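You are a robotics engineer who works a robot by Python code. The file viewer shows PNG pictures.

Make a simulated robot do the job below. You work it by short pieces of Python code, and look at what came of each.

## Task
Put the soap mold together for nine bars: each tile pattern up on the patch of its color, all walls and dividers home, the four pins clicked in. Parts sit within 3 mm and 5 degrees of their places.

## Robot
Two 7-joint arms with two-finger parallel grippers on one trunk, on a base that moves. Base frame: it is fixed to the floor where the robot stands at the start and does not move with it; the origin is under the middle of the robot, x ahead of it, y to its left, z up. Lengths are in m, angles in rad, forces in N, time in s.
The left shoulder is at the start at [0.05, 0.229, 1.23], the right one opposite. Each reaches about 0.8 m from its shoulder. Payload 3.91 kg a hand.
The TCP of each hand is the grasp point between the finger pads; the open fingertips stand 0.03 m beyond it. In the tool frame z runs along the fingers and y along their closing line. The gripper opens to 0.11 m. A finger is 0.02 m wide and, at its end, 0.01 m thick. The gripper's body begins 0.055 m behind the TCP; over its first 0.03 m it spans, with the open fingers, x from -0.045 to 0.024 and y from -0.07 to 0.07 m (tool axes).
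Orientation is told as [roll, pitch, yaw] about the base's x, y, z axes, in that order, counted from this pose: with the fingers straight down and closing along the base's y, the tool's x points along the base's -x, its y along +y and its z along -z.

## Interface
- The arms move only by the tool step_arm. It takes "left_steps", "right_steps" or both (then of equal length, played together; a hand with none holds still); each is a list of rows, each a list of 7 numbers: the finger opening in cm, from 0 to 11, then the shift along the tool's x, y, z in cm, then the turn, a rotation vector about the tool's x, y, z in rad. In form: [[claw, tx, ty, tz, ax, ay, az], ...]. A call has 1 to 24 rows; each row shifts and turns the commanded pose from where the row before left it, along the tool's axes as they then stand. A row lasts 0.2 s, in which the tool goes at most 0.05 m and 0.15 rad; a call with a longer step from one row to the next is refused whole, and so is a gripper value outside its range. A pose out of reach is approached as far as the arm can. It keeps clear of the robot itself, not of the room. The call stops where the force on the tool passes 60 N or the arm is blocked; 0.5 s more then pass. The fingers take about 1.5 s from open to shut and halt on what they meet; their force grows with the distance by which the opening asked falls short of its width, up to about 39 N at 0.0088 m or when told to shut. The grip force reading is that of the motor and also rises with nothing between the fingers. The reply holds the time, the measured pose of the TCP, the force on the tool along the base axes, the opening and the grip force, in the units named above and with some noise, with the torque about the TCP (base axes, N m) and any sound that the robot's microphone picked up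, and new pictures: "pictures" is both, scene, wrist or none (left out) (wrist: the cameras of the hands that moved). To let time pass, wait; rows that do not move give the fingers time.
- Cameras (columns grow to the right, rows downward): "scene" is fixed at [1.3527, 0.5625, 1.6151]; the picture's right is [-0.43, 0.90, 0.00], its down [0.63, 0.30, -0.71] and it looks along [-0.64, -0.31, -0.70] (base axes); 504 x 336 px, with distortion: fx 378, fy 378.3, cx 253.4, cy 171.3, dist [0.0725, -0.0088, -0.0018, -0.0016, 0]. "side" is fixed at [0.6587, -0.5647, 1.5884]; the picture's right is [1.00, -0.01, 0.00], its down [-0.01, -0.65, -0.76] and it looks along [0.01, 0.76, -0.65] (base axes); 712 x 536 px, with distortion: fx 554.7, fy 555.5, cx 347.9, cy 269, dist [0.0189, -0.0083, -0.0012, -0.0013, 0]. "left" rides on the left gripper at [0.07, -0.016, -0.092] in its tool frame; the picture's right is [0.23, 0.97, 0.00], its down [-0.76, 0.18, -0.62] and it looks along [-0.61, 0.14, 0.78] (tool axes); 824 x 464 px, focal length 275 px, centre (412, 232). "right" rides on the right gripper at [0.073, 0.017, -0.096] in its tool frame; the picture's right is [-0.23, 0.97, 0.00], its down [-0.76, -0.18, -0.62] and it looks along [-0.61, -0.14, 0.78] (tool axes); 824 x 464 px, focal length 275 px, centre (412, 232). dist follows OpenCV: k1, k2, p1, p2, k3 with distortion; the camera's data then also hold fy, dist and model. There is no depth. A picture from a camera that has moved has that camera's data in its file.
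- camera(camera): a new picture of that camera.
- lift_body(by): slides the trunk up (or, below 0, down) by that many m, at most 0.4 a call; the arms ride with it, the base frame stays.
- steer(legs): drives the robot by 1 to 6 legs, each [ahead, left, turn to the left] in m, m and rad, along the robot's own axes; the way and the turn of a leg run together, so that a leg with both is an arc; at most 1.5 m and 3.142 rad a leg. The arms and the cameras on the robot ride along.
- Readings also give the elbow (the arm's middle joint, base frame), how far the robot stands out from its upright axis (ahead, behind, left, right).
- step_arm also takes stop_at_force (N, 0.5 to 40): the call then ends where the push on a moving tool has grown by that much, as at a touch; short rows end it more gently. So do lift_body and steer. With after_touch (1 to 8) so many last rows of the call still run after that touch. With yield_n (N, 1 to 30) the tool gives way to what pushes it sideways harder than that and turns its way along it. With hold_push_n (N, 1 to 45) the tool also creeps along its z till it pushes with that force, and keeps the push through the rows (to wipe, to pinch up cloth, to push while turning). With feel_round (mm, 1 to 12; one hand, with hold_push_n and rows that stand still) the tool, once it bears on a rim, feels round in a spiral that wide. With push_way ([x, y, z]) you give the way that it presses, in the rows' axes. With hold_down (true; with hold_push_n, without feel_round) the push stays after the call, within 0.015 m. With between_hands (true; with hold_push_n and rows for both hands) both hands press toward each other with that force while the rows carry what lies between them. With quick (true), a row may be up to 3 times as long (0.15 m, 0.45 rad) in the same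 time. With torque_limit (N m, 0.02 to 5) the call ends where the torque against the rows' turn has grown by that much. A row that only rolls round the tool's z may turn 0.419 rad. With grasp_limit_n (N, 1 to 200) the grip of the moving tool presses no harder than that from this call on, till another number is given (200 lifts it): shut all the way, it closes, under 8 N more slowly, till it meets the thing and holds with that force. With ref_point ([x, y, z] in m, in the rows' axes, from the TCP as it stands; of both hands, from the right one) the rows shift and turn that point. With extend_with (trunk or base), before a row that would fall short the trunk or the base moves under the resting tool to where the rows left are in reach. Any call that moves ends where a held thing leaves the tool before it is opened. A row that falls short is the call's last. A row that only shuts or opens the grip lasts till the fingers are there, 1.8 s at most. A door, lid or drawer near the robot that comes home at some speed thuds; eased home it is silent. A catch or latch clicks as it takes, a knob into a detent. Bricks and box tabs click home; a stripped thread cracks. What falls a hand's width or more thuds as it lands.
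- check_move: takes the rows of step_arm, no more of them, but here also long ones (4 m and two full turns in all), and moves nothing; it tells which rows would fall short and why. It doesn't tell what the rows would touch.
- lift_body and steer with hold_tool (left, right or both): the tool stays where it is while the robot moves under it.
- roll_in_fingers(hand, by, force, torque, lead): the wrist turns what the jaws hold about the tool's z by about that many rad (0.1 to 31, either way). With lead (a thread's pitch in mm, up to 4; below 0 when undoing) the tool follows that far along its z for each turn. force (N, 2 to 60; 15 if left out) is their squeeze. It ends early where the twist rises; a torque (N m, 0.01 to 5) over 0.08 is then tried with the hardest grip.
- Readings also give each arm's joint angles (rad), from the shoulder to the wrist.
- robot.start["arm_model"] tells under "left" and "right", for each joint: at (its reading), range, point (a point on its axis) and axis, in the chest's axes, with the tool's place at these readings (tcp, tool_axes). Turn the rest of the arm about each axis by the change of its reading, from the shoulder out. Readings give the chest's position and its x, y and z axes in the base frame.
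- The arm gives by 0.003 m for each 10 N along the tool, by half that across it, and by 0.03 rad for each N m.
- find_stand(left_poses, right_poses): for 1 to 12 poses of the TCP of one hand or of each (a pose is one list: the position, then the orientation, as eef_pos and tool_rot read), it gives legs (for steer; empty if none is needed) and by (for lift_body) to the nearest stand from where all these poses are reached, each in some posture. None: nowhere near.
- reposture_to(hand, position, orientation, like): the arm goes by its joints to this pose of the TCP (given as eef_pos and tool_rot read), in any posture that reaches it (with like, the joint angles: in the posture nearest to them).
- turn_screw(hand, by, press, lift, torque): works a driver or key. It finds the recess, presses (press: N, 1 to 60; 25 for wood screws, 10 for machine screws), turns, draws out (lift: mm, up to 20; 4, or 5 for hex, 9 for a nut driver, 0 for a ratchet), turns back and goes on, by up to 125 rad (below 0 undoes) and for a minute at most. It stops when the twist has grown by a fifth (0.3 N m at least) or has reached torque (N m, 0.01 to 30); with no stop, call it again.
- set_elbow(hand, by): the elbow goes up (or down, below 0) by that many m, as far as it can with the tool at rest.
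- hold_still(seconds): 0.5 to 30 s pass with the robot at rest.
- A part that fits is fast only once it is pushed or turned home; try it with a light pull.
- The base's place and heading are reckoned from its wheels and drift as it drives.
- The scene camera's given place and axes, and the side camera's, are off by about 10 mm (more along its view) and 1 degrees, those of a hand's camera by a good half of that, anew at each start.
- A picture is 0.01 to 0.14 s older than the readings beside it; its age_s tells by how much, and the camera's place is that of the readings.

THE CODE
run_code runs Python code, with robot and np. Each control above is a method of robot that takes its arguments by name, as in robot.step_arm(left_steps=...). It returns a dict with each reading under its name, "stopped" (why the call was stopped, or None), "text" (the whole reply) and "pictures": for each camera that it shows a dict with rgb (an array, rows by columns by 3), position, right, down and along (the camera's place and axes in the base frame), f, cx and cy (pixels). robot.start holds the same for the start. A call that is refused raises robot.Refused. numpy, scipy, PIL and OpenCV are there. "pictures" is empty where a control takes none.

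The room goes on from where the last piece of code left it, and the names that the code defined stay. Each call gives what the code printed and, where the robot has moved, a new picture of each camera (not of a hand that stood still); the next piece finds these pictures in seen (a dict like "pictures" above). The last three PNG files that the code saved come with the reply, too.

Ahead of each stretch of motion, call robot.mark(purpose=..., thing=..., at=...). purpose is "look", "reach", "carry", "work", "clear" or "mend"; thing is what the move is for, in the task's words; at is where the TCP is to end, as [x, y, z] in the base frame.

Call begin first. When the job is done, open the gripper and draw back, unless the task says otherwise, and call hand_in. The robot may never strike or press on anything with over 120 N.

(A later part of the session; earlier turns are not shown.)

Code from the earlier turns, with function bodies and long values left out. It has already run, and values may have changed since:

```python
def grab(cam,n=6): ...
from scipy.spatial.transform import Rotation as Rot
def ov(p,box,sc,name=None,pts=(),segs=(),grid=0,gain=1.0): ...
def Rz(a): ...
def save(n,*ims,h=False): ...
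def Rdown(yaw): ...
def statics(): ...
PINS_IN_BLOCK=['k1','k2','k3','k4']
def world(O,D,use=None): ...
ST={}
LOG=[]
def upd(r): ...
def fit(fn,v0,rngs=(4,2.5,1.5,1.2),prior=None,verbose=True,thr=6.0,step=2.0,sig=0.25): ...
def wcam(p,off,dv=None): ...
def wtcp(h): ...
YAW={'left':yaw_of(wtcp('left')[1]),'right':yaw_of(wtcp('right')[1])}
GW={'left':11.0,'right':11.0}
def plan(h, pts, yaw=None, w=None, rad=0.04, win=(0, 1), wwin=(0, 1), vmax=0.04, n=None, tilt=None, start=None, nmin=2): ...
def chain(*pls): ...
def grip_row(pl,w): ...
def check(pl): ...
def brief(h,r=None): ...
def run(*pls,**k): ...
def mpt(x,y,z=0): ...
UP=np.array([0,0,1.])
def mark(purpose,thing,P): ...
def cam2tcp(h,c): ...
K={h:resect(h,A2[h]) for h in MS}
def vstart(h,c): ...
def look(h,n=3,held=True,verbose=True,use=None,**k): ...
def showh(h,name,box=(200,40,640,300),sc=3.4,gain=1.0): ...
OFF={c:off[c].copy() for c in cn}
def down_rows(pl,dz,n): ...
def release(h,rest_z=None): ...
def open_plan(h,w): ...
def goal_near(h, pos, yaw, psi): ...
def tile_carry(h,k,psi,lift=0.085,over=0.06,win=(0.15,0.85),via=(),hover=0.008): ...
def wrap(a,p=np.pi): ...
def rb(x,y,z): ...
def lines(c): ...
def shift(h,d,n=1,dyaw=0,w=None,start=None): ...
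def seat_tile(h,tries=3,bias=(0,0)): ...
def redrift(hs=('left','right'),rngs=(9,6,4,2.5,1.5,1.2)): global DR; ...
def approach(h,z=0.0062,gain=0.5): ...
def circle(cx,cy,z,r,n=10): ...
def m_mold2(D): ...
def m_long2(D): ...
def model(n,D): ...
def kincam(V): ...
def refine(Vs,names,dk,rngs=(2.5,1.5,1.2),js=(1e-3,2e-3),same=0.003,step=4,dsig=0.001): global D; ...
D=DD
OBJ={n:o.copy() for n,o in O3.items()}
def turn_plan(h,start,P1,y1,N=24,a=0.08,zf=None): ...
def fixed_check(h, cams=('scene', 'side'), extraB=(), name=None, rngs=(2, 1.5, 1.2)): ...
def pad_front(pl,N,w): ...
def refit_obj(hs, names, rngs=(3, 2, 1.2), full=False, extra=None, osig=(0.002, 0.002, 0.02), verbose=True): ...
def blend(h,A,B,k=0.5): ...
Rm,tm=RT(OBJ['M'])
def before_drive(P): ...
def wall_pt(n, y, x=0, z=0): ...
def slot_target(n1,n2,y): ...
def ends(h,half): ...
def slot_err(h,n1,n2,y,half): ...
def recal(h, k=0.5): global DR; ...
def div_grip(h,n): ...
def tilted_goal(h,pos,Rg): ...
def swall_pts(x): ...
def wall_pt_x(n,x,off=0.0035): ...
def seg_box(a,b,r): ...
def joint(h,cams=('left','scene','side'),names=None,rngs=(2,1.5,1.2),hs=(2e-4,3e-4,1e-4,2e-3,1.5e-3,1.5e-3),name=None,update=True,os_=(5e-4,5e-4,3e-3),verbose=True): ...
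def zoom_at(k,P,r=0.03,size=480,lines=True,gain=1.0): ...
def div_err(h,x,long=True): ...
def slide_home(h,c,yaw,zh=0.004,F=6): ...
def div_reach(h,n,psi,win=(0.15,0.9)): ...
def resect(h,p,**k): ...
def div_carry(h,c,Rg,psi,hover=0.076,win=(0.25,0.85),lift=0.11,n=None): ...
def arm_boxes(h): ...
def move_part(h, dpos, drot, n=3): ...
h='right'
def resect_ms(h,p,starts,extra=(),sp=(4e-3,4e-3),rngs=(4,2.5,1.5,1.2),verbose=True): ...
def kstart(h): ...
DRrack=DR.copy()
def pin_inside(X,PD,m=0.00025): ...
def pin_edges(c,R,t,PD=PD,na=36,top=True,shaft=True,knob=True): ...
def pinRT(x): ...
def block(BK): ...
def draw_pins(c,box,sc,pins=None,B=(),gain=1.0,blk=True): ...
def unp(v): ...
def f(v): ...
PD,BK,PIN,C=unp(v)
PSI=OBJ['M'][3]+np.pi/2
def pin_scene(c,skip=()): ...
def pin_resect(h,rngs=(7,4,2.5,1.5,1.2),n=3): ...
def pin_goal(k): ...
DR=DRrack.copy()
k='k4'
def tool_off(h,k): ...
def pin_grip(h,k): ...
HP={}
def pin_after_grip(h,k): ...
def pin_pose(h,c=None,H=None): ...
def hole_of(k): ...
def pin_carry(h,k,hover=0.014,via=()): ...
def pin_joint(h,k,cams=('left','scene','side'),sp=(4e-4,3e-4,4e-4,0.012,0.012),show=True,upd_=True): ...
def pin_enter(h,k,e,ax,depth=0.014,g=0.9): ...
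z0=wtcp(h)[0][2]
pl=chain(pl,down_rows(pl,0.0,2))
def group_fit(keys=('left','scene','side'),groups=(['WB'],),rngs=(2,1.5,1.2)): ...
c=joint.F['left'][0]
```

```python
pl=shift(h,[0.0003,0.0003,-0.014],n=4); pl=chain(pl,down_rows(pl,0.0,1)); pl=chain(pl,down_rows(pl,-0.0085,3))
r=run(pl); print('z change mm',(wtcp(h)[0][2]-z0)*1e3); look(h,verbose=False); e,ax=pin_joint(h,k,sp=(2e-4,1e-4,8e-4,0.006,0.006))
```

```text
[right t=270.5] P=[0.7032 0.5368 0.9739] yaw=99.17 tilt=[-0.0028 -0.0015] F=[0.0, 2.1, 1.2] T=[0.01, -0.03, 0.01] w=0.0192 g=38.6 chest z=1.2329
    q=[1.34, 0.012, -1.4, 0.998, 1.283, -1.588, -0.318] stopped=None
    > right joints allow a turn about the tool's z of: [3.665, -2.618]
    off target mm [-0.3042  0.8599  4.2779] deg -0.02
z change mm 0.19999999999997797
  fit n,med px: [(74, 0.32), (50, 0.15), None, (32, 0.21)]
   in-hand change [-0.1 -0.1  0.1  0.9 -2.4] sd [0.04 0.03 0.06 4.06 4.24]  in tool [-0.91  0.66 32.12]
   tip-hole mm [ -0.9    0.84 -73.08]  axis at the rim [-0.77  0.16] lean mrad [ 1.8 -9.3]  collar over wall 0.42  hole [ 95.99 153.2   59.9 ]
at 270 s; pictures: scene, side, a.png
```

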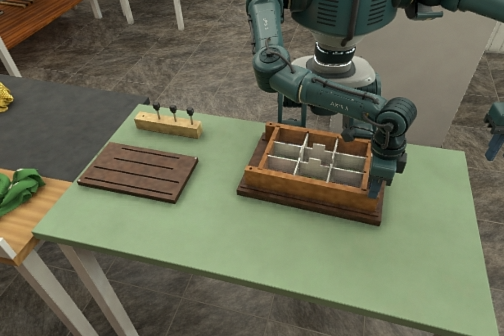

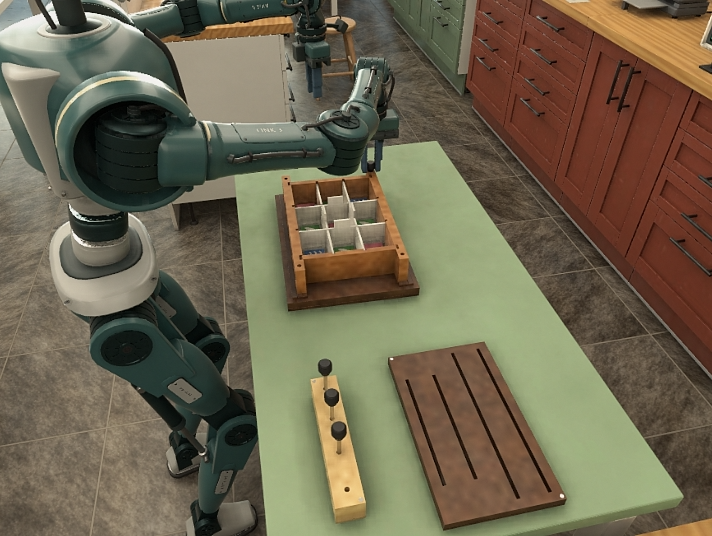

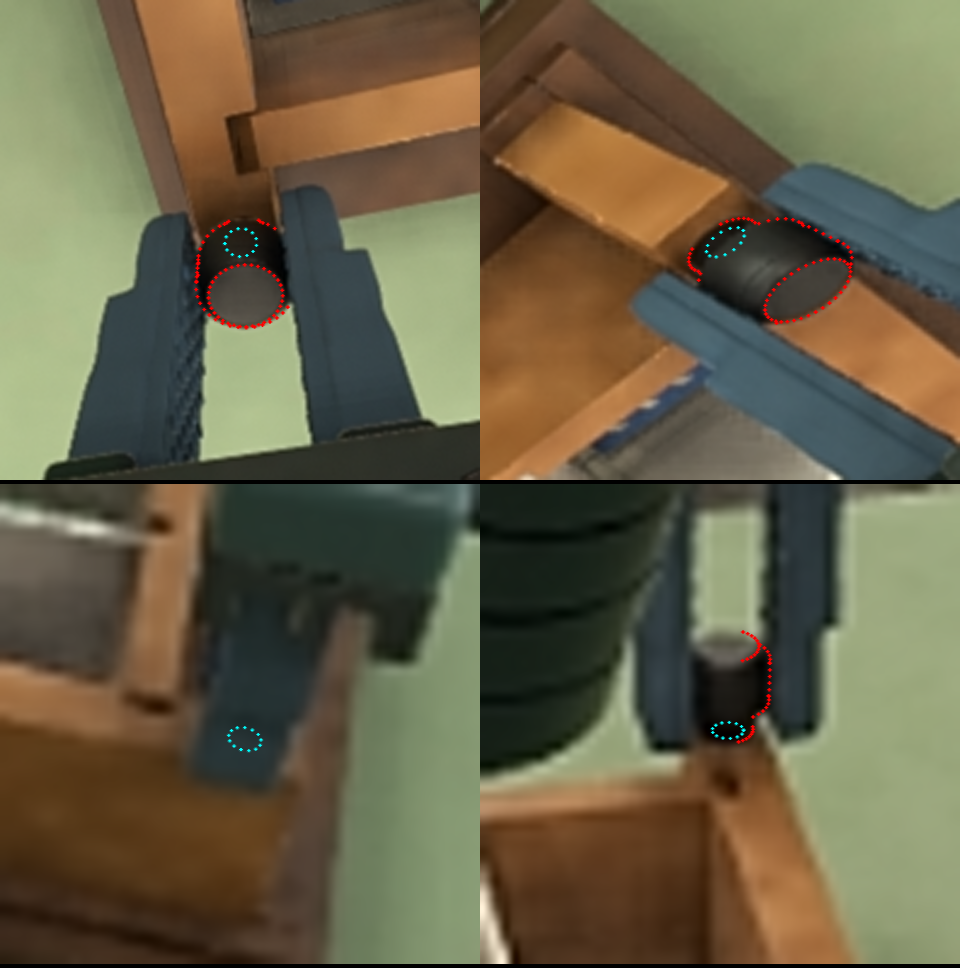

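```python
PLACED={}
_statics0=statics
def statics(): return _statics0()+[(np.eye(3),P,(-.0115,-.0115,0),(.0115,.0115,.023)) for P in PLACED.values()]
DRmold=DR.copy()
def pin_reach(h,kdone,k,via=(),drk=None):
    global DR
    PLACED[kdone]=mpt(*hole_of(kdone)); HP.pop(h,None); DR=(DRrack if drk is None else drk).copy(); G,tl=pin_goal(k)
    s=kstart(h); P=s[0]; op=dict(h=h,rows=[[3.6,0,0,0,0,0,0]],Ps=P[None],Rs=[s[1]],end=(P,s[1],s[2],3.6))
    pr=chain(op,plan(h,[P+UP*0.058]+[np.r_[mpt(*x)[:2],P[2]+0.058] for x in via]+[G+UP*0.06,G+UP*0.038],yaw=PSI,tilt=tl,start=op['end'],win=(0.2,0.9),rad=[0.02]+[0.1]*len(via)+[0.02],vmax=0.045))
    c1=check(pr); print(len(pr['rows']),c1); assert c1.startswith('every')
    mark('reach','pin',G)
    r=run(pr); assert not r['stopped']
    c=pin_resect(h); save('a.png',draw_pins(c,(280,40,570,300),3,pins=[PIN[k] for k in PINS_IN_BLOCK])); tool_off(h,k)
k='k3'; pin_reach(h,'k4',k)
```

```text
25 every row is in reach
[right t=276.5] P=[ 0.6353 -0.1474  1.0059] yaw=98.83 tilt=[-0.0173 -0.0057] F=[-0.1, -0.3, 0.1] T=[-0.01, 0.01, 0.01] w=0.0359 g=0.0 chest z=1.2317
    q=[1.185, 2.171, -1.52, 2.021, 1.634, -1.236, -1.426] stopped=None
    > right joints allow a turn about the tool's z of: [4.363, -1.571]
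    off target mm [-0.9058 -2.3411 -0.7961] deg -0.18
  fit n,med px: [(357, 0.16)]
   seen-read mm [-0.75 -0.59 -0.9 ] mrad [3.6 0.6 0.9]
   knob in tool mm [-3.25 -1.88 55.26]
at 277 s; pictures: scene, right, side, a.png
```

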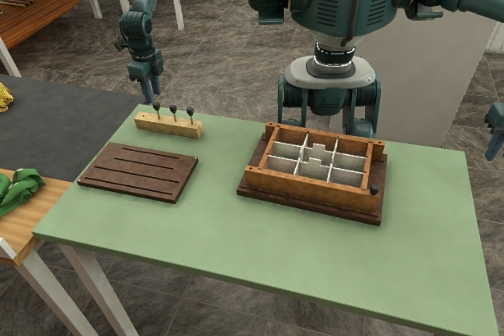

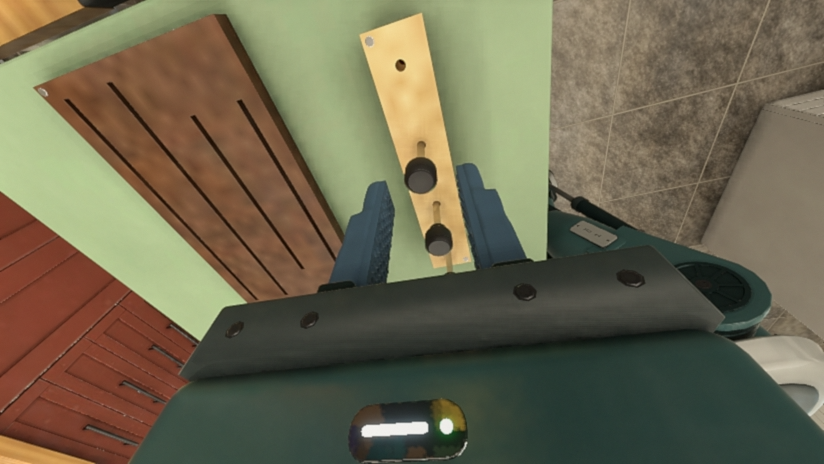

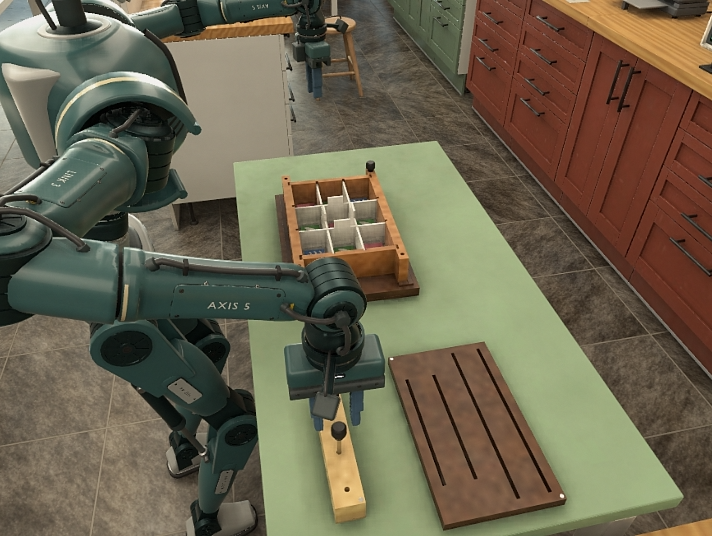

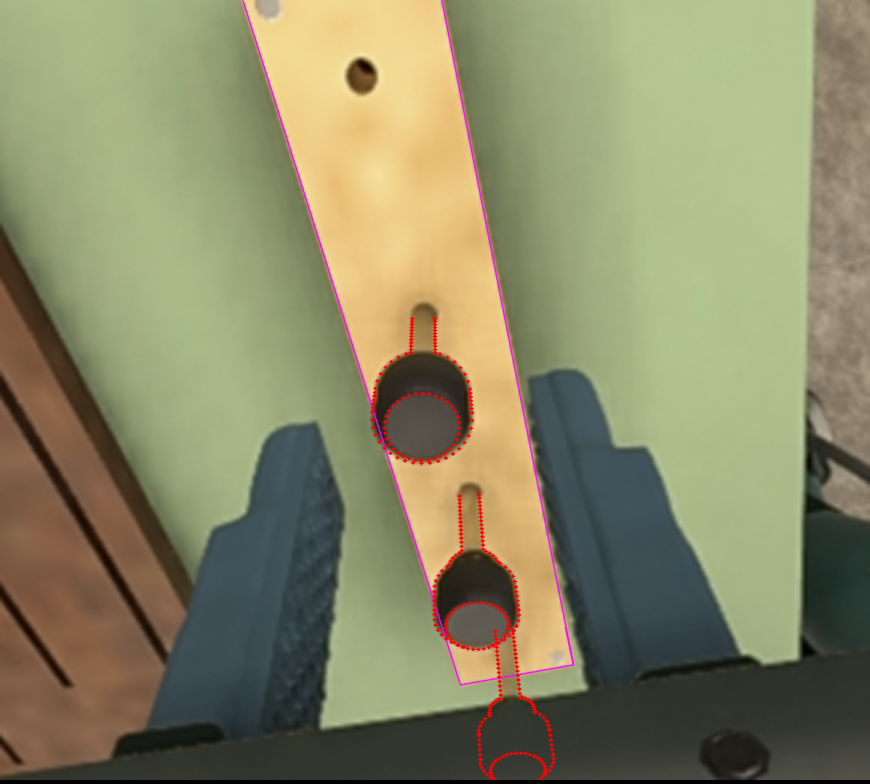

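```python
def pin_grip(h,k):
    G,tl=pin_goal(k); s=vstart(h,K[h]); recal(h,0.8); G=G-0.0005*Rdown(PSI)[:,1]
    r=run(plan(h,[G],yaw=PSI,tilt=tl,start=s,n=5,win=(0,0.6))); assert not r['stopped']
    pin_resect(h,rngs=(4,2.5,1.5,1.2)); d=tool_off(h,k)-[0,0.0005,0.019]
    if abs(d[1])<0.0012 and abs(d[0])<0.002 and abs(d[2])<0.002: pl=open_plan(h,0.0)
    else:
        R=cam2tcp(h,K[h])[1]; pl=shift(h,0.7*(R@d)@Rm,n=1); pl=chain(pl,grip_row(pl,0.0))
    r=run(pl); pin_after_grip(h,k); save('a.png',draw_pins(K[h],(320,60,530,290),4,pins=[pin_pose(h)]))
pin_grip(h,k)
```

```text
[right t=277.8] P=[ 0.6359 -0.1439  0.9693] yaw=98.83 tilt=[-0.0154 -0.0054] F=[-1.0, 0.5, 0.4] T=[0.03, 0.0, -0.03] w=0.0359 g=0.3 chest z=1.2318
    q=[1.164, 2.115, -1.62, 2.004, 1.581, -1.122, -1.389] stopped=None
    > right joints allow a turn about the tool's z of: [4.363, -1.571]
    off target mm [-0.7991  1.0866  0.6039] deg -0.18
  fit n,med px: [(285, 0.12)]
   seen-read mm [ 0.39  0.1  -1.21] mrad [ 2.3 -0.9  0.6]
   knob in tool mm [ 1.36  0.34 18.41]
[right t=278.6] P=[ 0.6362 -0.1439  0.9692] yaw=98.76 tilt=[-0.021   0.0049] F=[-1.1, 0.0, -0.4] T=[-0.03, 0.0, 0.01] w=0.0194 g=39.3 chest z=1.2318
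    q=[1.161, 2.108, -1.616, 2.002, 1.581, -1.131, -1.386] stopped=None
    > left_mean force: [-0.25, -0.18, -0.16]
    > right_mean force: [0.02, 0.11, -0.03]
    > right joints allow a turn about the tool's z of: [4.363, -1.571]
    off target mm [-0.0705 -0.1554  1.1125] deg -0.1
  fit n,med px: [(268, 0.1)]
   in tool mm [ 1.49  0.52 31.77] axis [   -6.5    -4.6 -1000. ] moved [ 0.  -0.2 -6.1 -5.6]
at 279 s; pictures: scene, right, side, a.png
```

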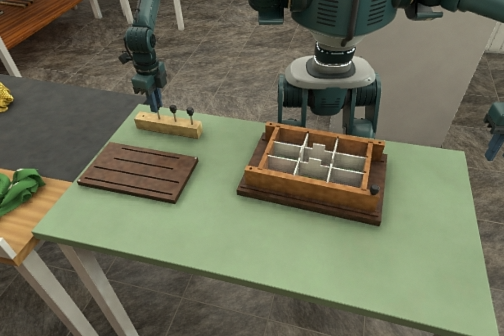

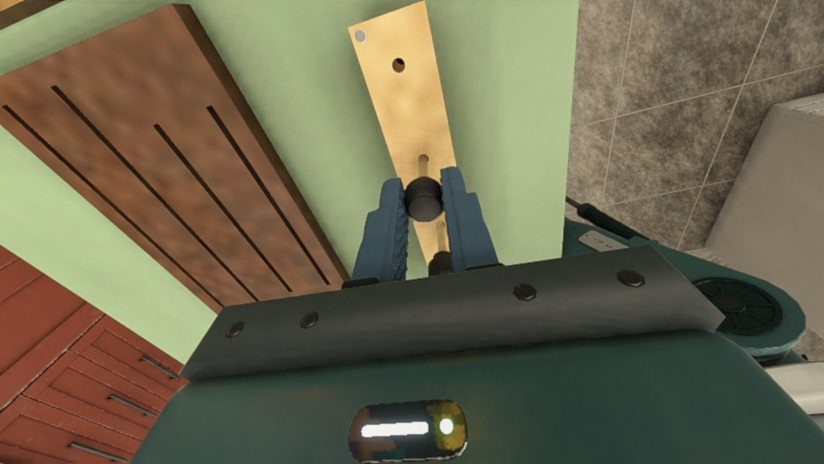

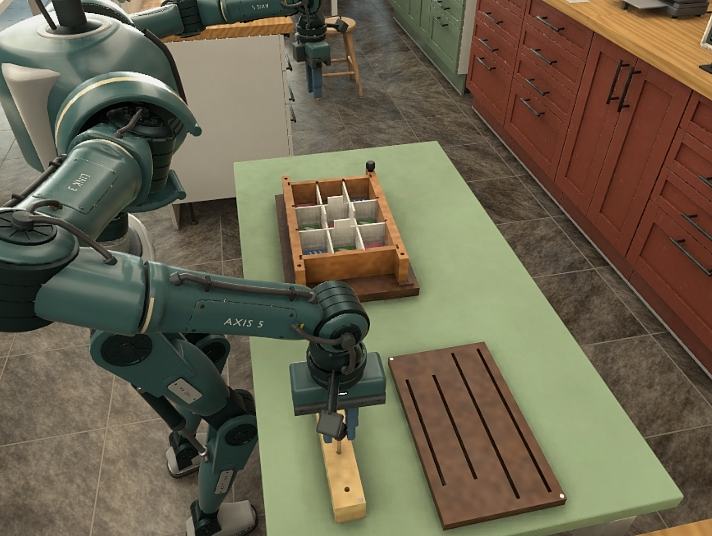

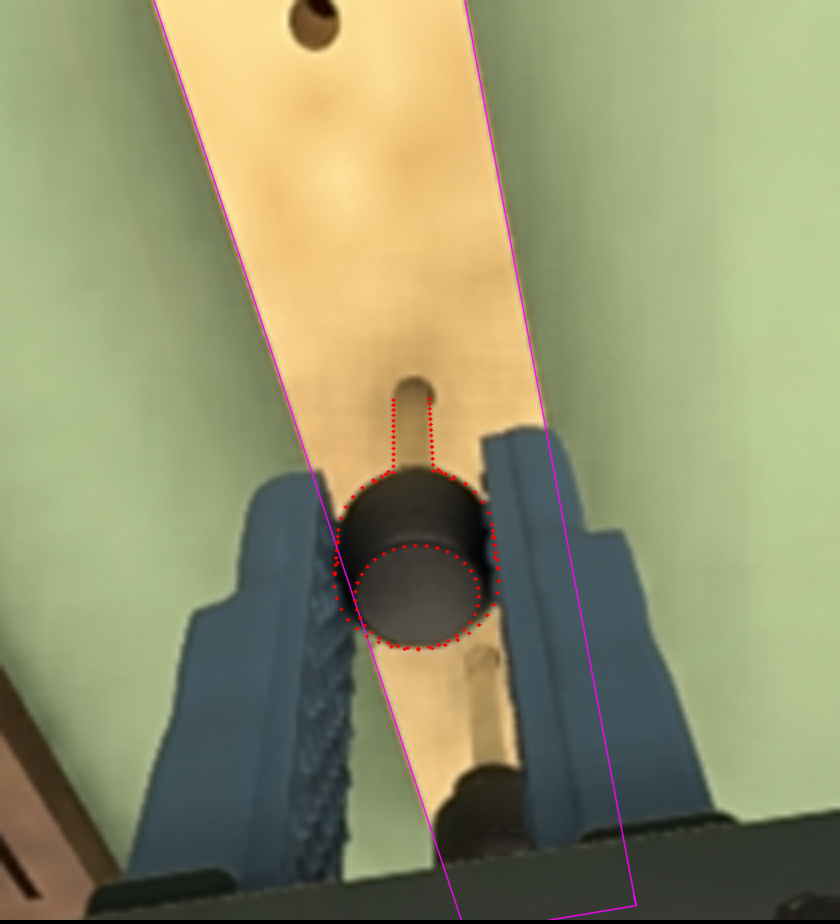

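```python
pin_carry(h,k,hover=0.013)
look(h); e,ax=pin_joint(h,k)
```

```text
tilt [ 0.0071 -0.0035  0.    ]
16 every row is in reach
[right t=279.9] P=[ 0.6369 -0.1436  0.9882] yaw=98.99 tilt=[-0.0179  0.0043] F=[-0.7, -0.2, -0.8] T=[-0.01, 0.01, -0.01] w=0.0194 g=38.9 chest z=1.2318
    q=[1.161, 2.136, -1.555, 2.018, 1.611, -1.187, -1.396] stopped=None
    > right joints allow a turn about the tool's z of: [4.363, -1.571]
    off target mm [0.407  0.1502 0.263 ] deg 0.14
[right t=283.4] P=[0.7491 0.2354 1.061 ] yaw=99.33 tilt=[ 0.011  -0.0053] F=[0.1, 0.5, -0.6] T=[0.0, 0.01, -0.02] w=0.0194 g=39.1 chest z=1.2345
    q=[1.23, 0.948, -1.082, 1.838, 1.429, -1.81, -0.459] stopped=None
    > right joints allow a turn about the tool's z of: [3.491, -2.443]
    off target mm [-2.2489 -0.1212  1.1633] deg 0.33
  fit n,med px: [(1245, 0.16)]
   right seen-read TCP mm [ 1.45  0.13 -1.35] rot mrad [-1.6  2.5 -0.9] cam off [-0.7  0.9  0.5  0.5  2.6  2.6]
  fit n,med px: [(134, 0.24), None, (56, 0.26), (110, 0.24)]
   in-hand change [ 0.1  0.1 -0.2  1.  -7. ] sd [0.11 0.04 0.19 1.02 2.92]  in tool [ 1.51  0.64 31.56]
   tip-hole mm [-0.76  1.17 12.79]  axis at the rim [-0.73  1.3 ] lean mrad [ -2.3 -10.2]  collar over wall 86.28  hole [  95.72 -153.07   59.9 ]
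at 283 s; pictures: scene, right, side, a.png
```

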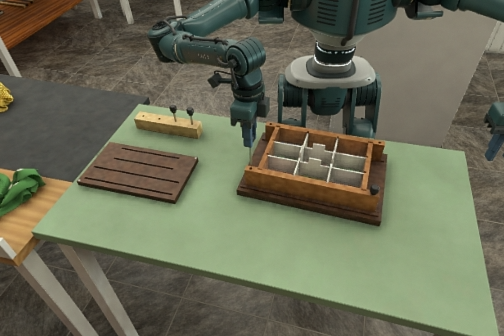

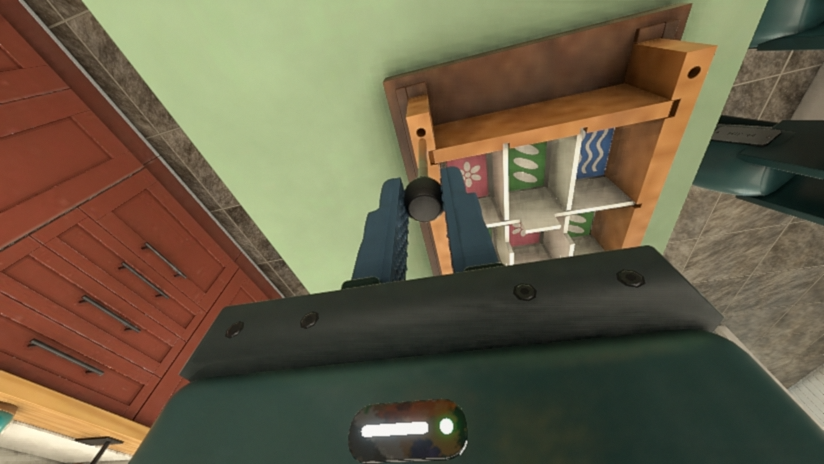

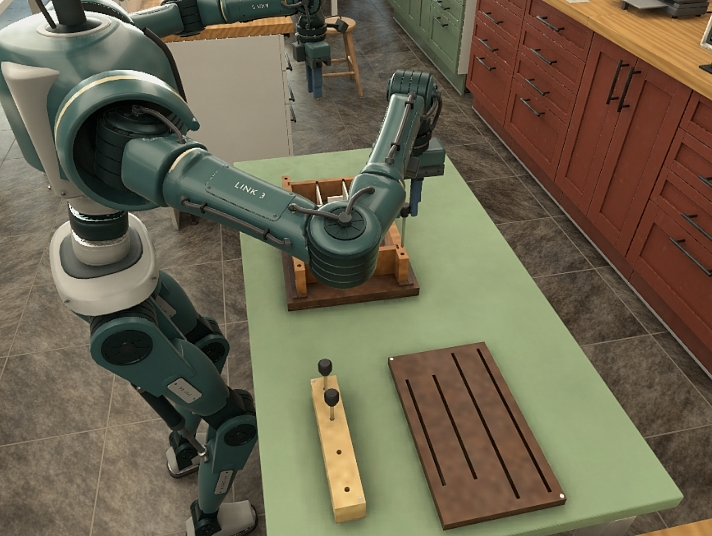

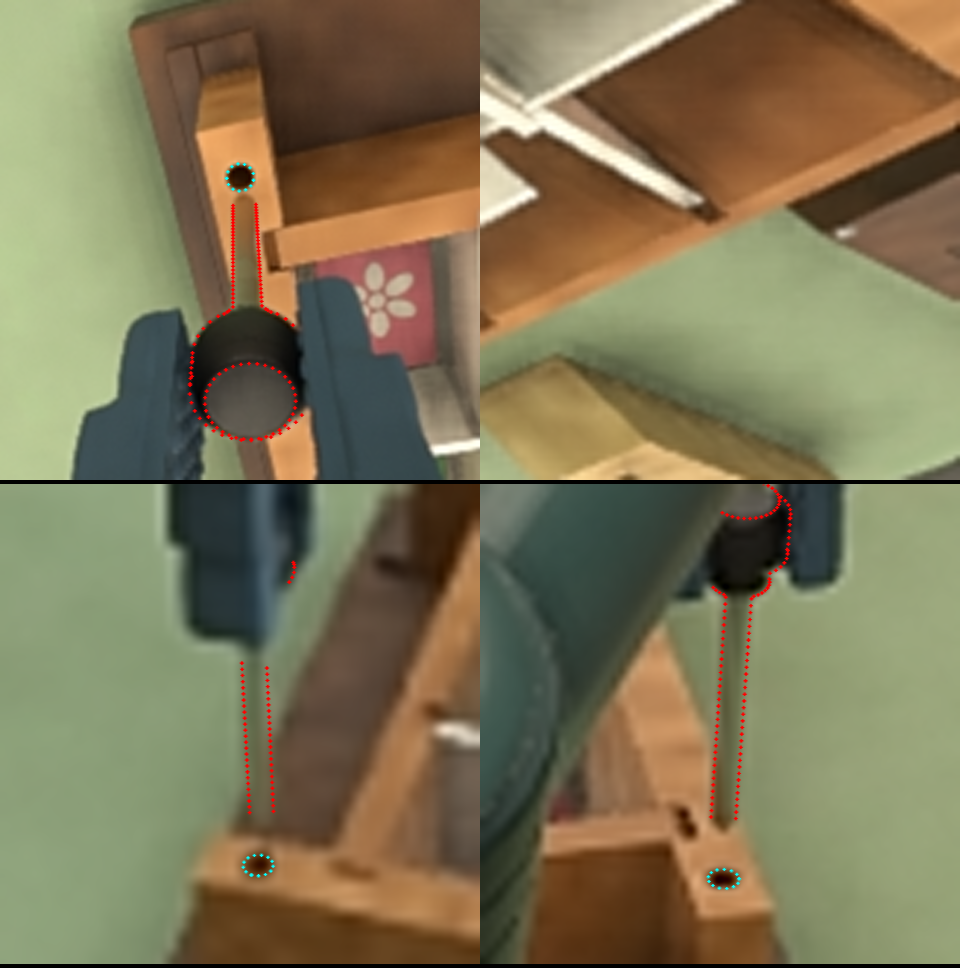

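```python
recal(h,0.6)
def pin_move(h,dtip,ax,gl=0.7,n=3):
    # shift the pin's tip (mold axes) and take out part of its lean
    P,R=cam2tcp(h,K[h]); Rp,tp=pin_pose(h); tip=tp-Rp[:,2]*PD['L']; dv_=Rm@np.cross(ax,UP)*gl; dR=Rot.from_rotvec(dv_).as_matrix(); P1=tip+Rm@np.array(dtip,float)-dR@(tip-P); rows=[]; Rk=R
    for i in range(n):
        rows.append([float(GW[h]),*map(float,100*(P1-P)/n@Rk),*map(float,(dv_/n)@Rk)]); Rk=Rot.from_rotvec(dv_/n).as_matrix()@Rk
    return dict(h=h,rows=rows,Ps=np.array([P,P1]),Rs=[R,Rk],end=(P1,Rk,YAW[h],GW[h]))
def pin_enter(h,k,e,ax,depth=0.016,g=0.8,**kw):
    pl=pin_move(h,[-g*e[0],-g*e[1],-(e[2]-0.004)],ax); pl=chain(pl,down_rows(pl,0.004+depth,5))
    r=run(pl,stop_at_force=3); look(h,verbose=False); return pin_joint(h,k,sp=(2e-4,1e-4,2e-4,0.006,0.006),**kw)
e,ax=pin_enter(h,k,e,ax)
```

```text
[right t=285.4] P=[0.7516 0.2358 1.0314] yaw=99.22 tilt=[ 0.0014 -0.0089] F=[0.8, -0.3, -0.7] T=[0.03, -0.02, -0.03] w=0.0194 g=38.8 chest z=1.2345
    q=[1.18, 0.946, -1.107, 1.834, 1.379, -1.758, -0.466] stopped=None
    > right joints allow a turn about the tool's z of: [3.491, -2.443]
    off target mm [0.5932 0.3812 0.7739] deg 0.22
  fit n,med px: [(121, 0.22), None, (43, 0.23), (99, 0.12)]
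   in-hand change [-0.1 -0.1  0.2 -0.9 -4.3] sd [0.08 0.04 0.13 1.12 2.83]  in tool [ 1.37  0.59 31.8 ]
   tip-hole mm [  0.54   1.04 -15.78]  axis at the rim [0.47 0.95] lean mrad [-4.3 -5.7]  collar over wall 57.71  hole [  95.64 -153.2    59.9 ]
at 285 s; pictures: scene, right, side, a.png
```

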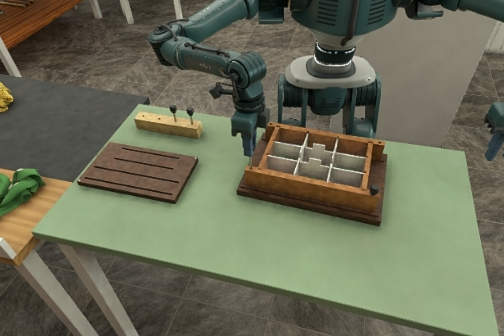

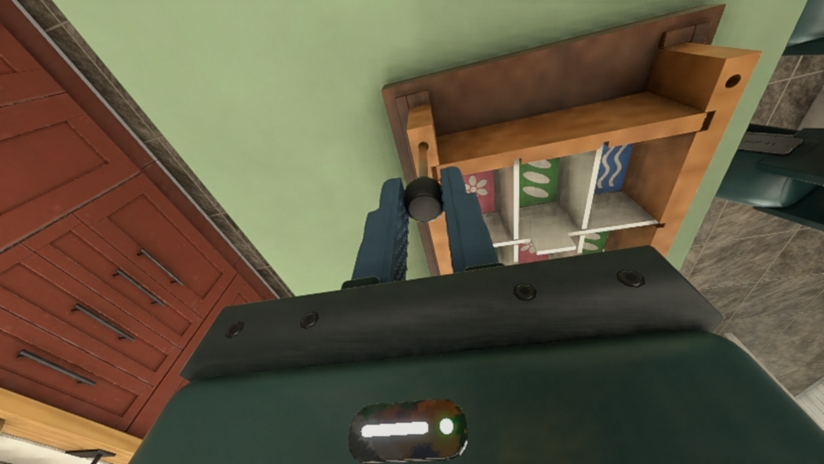

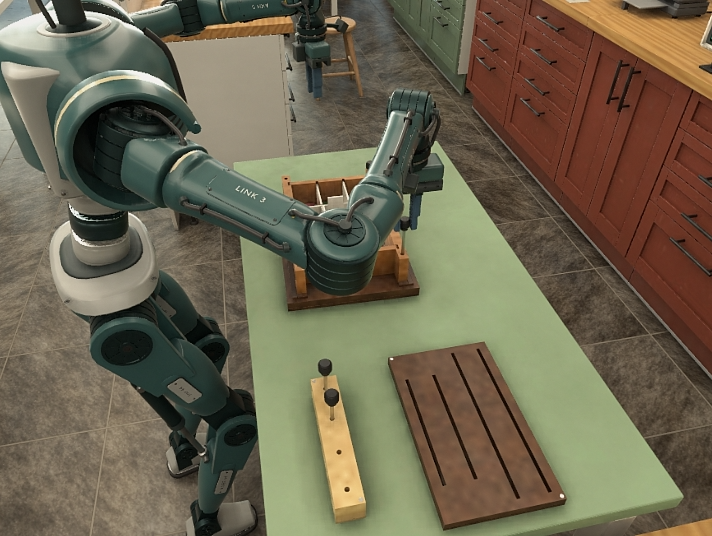

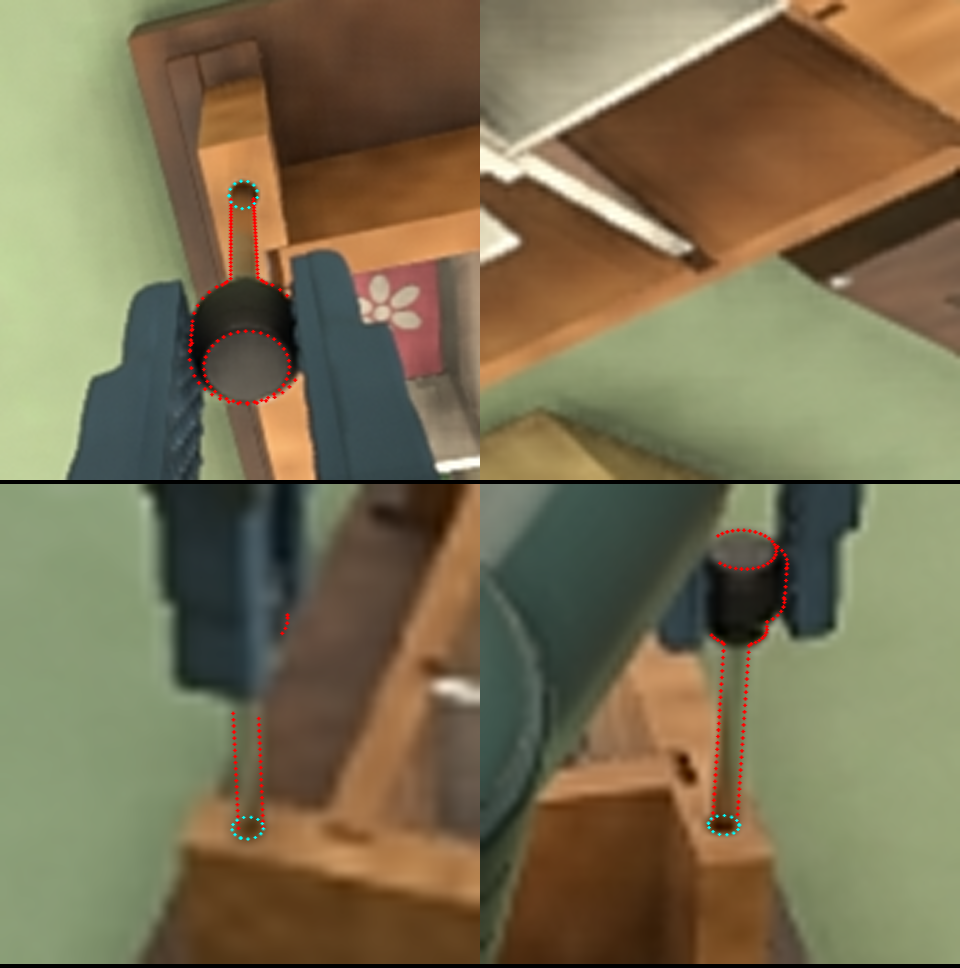

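```python
def pin_press(h,k,e,ax,over=0.008,**kw):
    d=e[2]+PD['L']; mark('work','pin',wtcp(h)[0]-UP*d); kn=e[:2]+ax[:2]*PD['L']
    pl=shift(h,[-0.6*kn[0],-0.6*kn[1],-0.02],n=4); pl=chain(pl,down_rows(pl,d-0.02-0.010,6)); pl=chain(pl,down_rows(pl,0.010+over,6))
    r=run(pl,stop_at_force=28); look(h,verbose=False); return pin_joint(h,k,sp=(2e-4,1e-4,8e-4,0.004,0.004),**kw)
e,ax=pin_press(h,k,e,ax)
```

```text
[right t=289.0] P=[0.7516 0.2355 0.9753] yaw=99.22 tilt=[ 0.0005 -0.009 ] F=[-1.5, -1.5, 15.9] T=[-0.1, 0.1, -0.01] w=0.0194 g=39.0 chest z=1.234
    q=[1.073, 0.941, -1.15, 1.803, 1.286, -1.641, -0.49] stopped=None
    > right joints allow a turn about the tool's z of: [3.491, -2.443]
    > heard: snap
    off target mm [0.5693 0.0709 9.9385] deg -0.06
  fit n,med px: [(72, 0.31), None, (5, 0.15), (28, 0.14)]
   in-hand change [-0.1 -0.   0.   0.5 -2.5] sd [0.13 0.05 0.2  3.44 3.31]  in tool [ 1.22  0.58 31.85]
   tip-hole mm [ -0.09   0.21 -72.38]  axis at the rim [-0.57 -0.27] lean mrad [-6.7 -6.6]  collar over wall 1.12  hole [  95.71 -153.07   59.9 ]
at 289 s; pictures: scene, right, side, a.png
```

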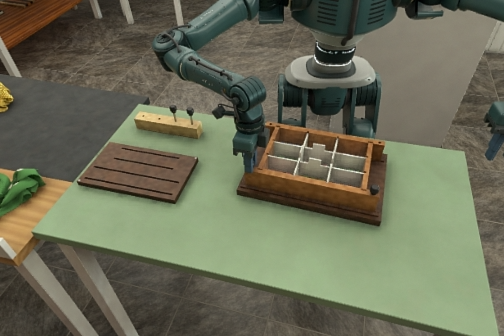

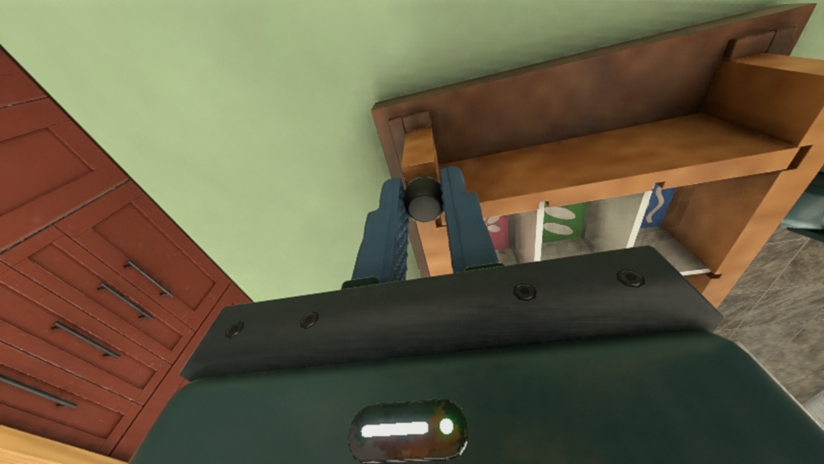

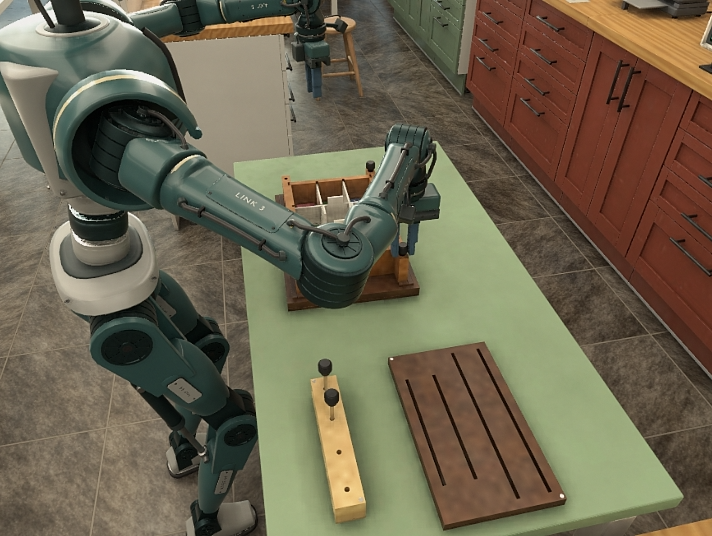

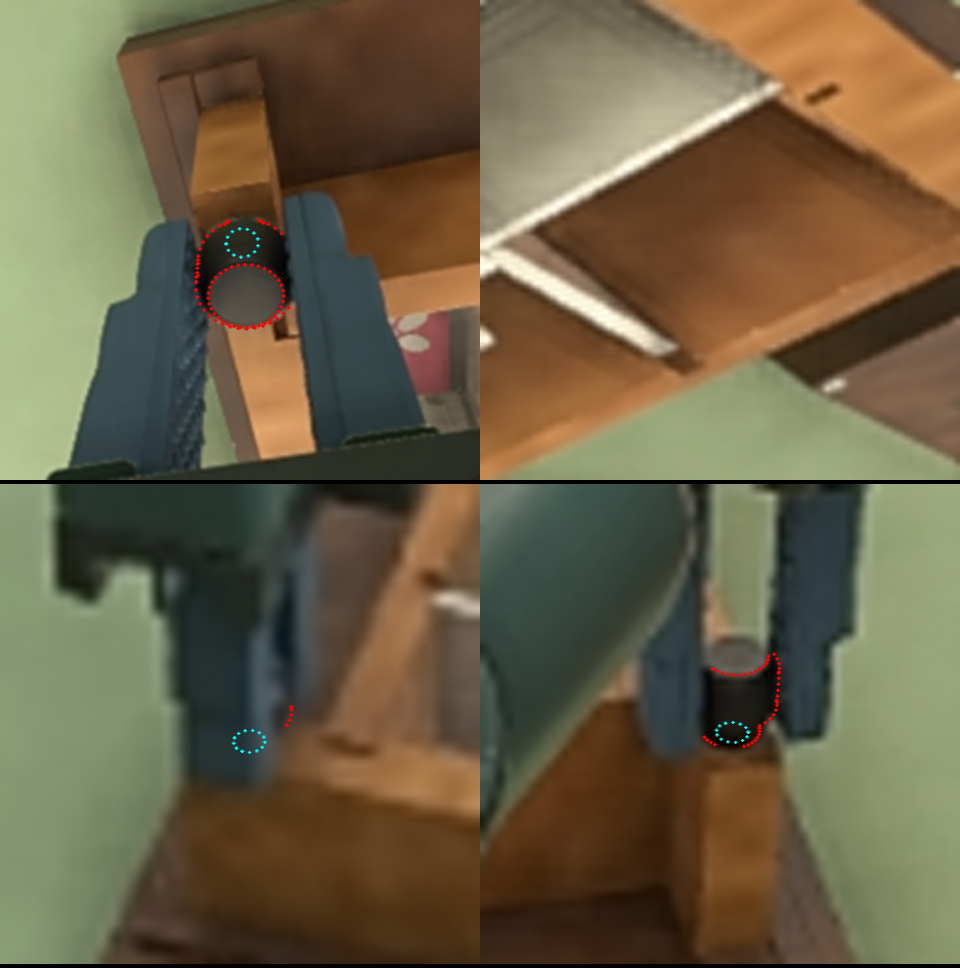

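```python
def pin_pull(h,k,F=6.0,**kw):
    z0=wtcp(h)[0][2]; F0=ST[h+'_wrist_force'][2]
    pl=shift(h,[0,0,0.00052*(F0+F)],n=5); pl=chain(pl,down_rows(pl,0.0,2))
    r=run(pl,stop_at_force=min(40,F0+F+4)); print('rose mm',round((wtcp(h)[0][2]-z0)*1e3,2)); look(h,verbose=False); return pin_joint(h,k,sp=(2e-4,1e-4,8e-4,0.004,0.004),**kw)
z0=wtcp(h)[0][2]; e,ax=pin_pull(h,k,show=False)
```

```text
[right t=290.5] P=[0.7519 0.2355 0.9753] yaw=99.34 tilt=[-0.0018 -0.0013] F=[0.0, 1.4, -7.9] T=[0.09, -0.09, 0.0] w=0.0194 g=39.1 chest z=1.2327
    q=[1.105, 0.949, -1.183, 1.808, 1.309, -1.632, -0.483] stopped=None
    > left_mean force: [0.16, 0.0, 0.02]
    > right_mean force: [0.1, 1.32, -7.51]
    > right joints allow a turn about the tool's z of: [3.665, -2.443]
    off target mm [  1.456    0.6525 -10.6163] deg 0.12
rose mm 0.0
  fit n,med px: [(69, 0.31), None, (5, 0.48), (29, 0.12)]
   in-hand change [-0.1 -0.   0.1  0.4 -1.8] sd [0.13 0.05 0.21 3.42 3.27]  in tool [ 1.14  0.57 31.94]
   tip-hole mm [ -0.36   0.54 -72.53]  axis at the rim [-0.42 -0.12] lean mrad [-0.7 -9.2]  collar over wall 0.97  hole [  95.7  -153.12   59.9 ]
at 291 s; pictures: scene, side
```

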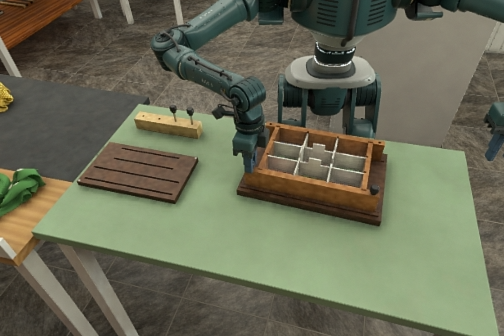

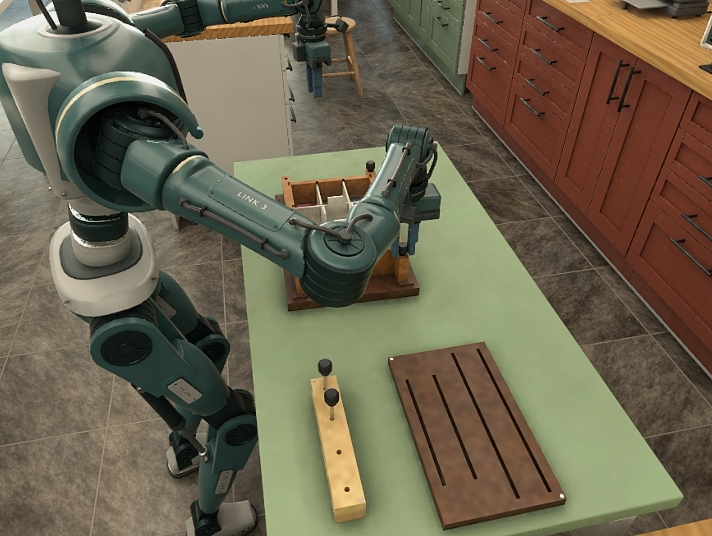

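```python
psc=grab('scene',4); csc=wcam(psc,OFF['scene']); ps=grab('side',4); cs=wcam(ps,OFF['side']); pl_=grab('left',3); cl=wcam(pl_,OFF['left'],DR)
x0,y0,t0=ST['robot x, y, heading']
def foot(x,y,t,z=0.0):
    c=[np.r_[(Rz(t)@[a,b,0])[:2]+[x,y],z] for a,b in((.3,.295),(-.295,.295),(-.295,-.295),(.3,-.295))]; return [(c[i],c[(i+1)%4]) for i in range(4)]
nx,ny=x0-0.1*np.cos(t0),y0-0.1*np.sin(t0)
def sg_(c,E):
    out=[]
    for a,b in E:
        P=np.linspace(a,b,12); ok=((P-c.t)@c.R)[:,2]>0.05; uv=c.proj(P); out+=[(uv[i],uv[i+1]) for i in range(11) if ok[i] and ok[i+1]]
    return out
E=foot(nx,ny,t0)
save('a.png',ov(psc,(200,0,504,200),3.5,segs=sg_(csc,E))); save('b.png',ov(ps,(0,0,712,536),1.4,segs=sg_(cs,E))); save('c.png',ov(pl_,(0,0,824,464),1.3,segs=sg_(cl,E)))
print(sorted({tuple(np.round(l['robot x, y, heading'],2)) for l in LOG if 'robot x, y, heading' in l}))
```

```text
[(np.float64(0.0), np.float64(0.0), np.float64(0.0)), (np.float64(0.19), np.float64(0.24), np.float64(0.2)), (np.float64(0.23), np.float64(0.27), np.float64(0.45)), (np.float64(0.33), np.float64(0.22), np.float64(0.2))]
at 291 s; pictures: a.png, b.png, c.png
```

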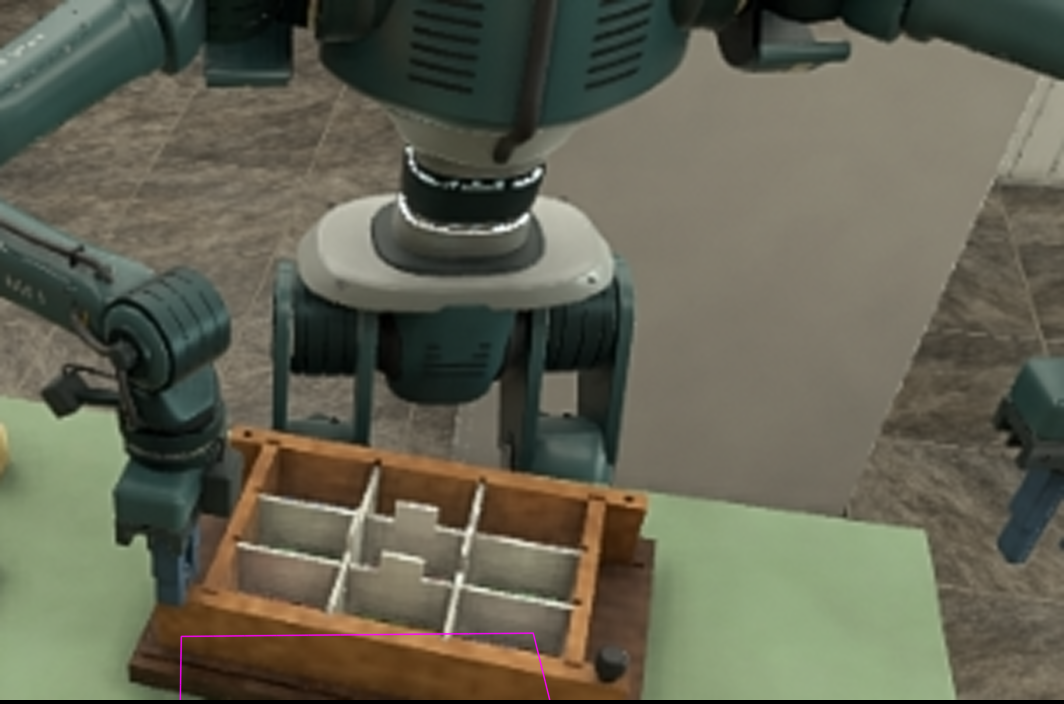

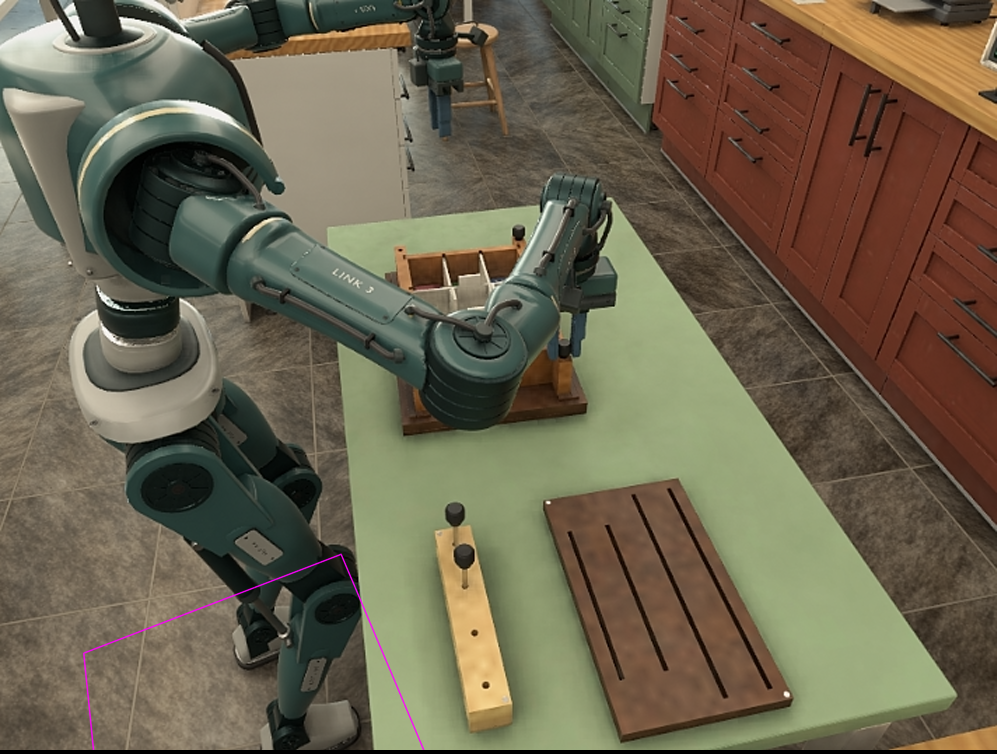

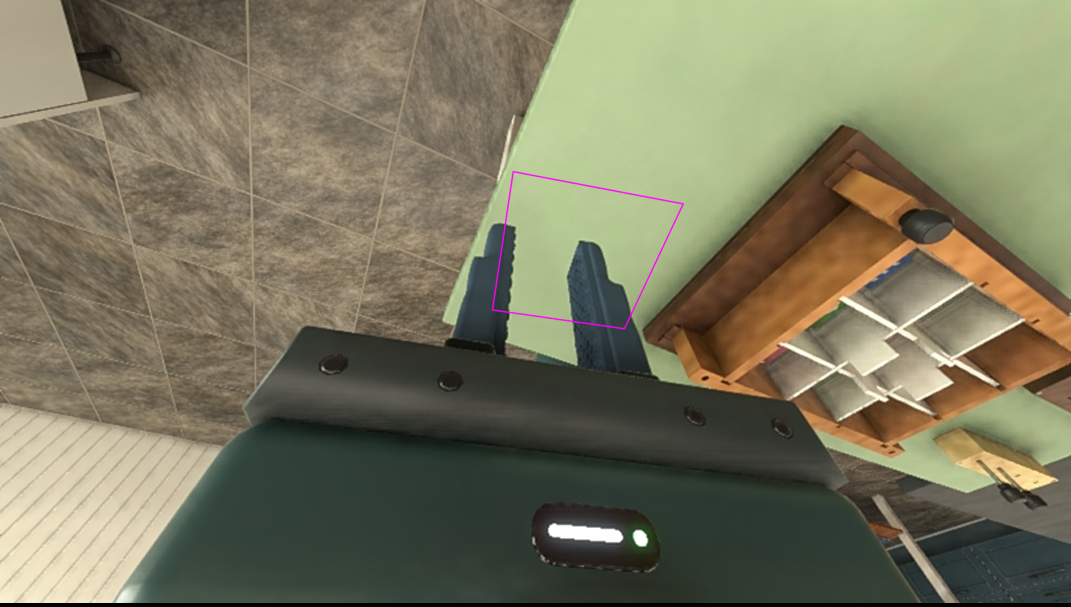

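```python
print('panel foot',csc.onz(np.array([443,146.]),0.0),csc.onz(np.array([385,141.]),0.0))
PLACED['k3']=mpt(*hole_of('k3'))
s=kstart(h); mark('clear','pin',s[0]+UP*0.058)
pl=shift(h,[0,0,-0.004],n=1,start=s); pl=chain(pl,grip_row(pl,3.6)); e_=pl['end']; e_=(s[0],e_[1],e_[2],e_[3])
pl=chain(pl,plan(h,[s[0]+UP*0.058],start=e_,n=4)); r=run(pl); HP.pop(h,None); assert not r['stopped']
G,_=pin_goal('k2'); mark('reach','pin',G)
r=upd(robot.steer(legs=[[-0.10,0.0,0.0]])); brief(h,r); print(ST['robot x, y, heading'])
DR=DRrack.copy(); redrift()
showh(h,'a.png',(200,0,824,300),1.8); showh('left','b.png',(400,0,824,400),2.2)
```

```text
panel foot [-0.7858  0.7939  0.    ] [-0.6881  0.4603  0.    ]
[right t=292.3] P=[0.751  0.2352 1.0328] yaw=99.34 tilt=[ 0.0002 -0.001 ] F=[0.3, -1.4, 0.1] T=[0.04, 0.01, -0.01] w=0.0366 g=0.1 chest z=1.2327
    q=[1.196, 0.951, -1.124, 1.833, 1.393, -1.756, -0.466] stopped=None
    > right joints allow a turn about the tool's z of: [3.491, -2.443]
    off target mm [-0.9004 -0.2989 -0.5   ] deg -0.0
[right t=293.7] P=[0.662  0.1927 1.0307] yaw=99.28 tilt=[-0.0007 -0.0021] F=[-0.2, 0.5, -0.2] T=[0.0, -0.04, 0.03] w=0.0366 g=0.0 chest z=1.2328
    q=[1.196, 0.949, -1.124, 1.829, 1.393, -1.756, -0.468] stopped=None
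[0.1377, 0.2313, 0.452]
  fit n,med px: [(1460, 0.22), (647, 0.2)]
drift [ 0.0006  0.0062 -0.0012] -> [-0.0017  0.0053 -0.002 ] [-0.3 -0.1  0.1 -0.  -0.4  0.5 -0.2 -0.4  0.   0.4 -0.5 -0.9]
at 294 s; pictures: scene, right, left, side, a.png, b.png
```

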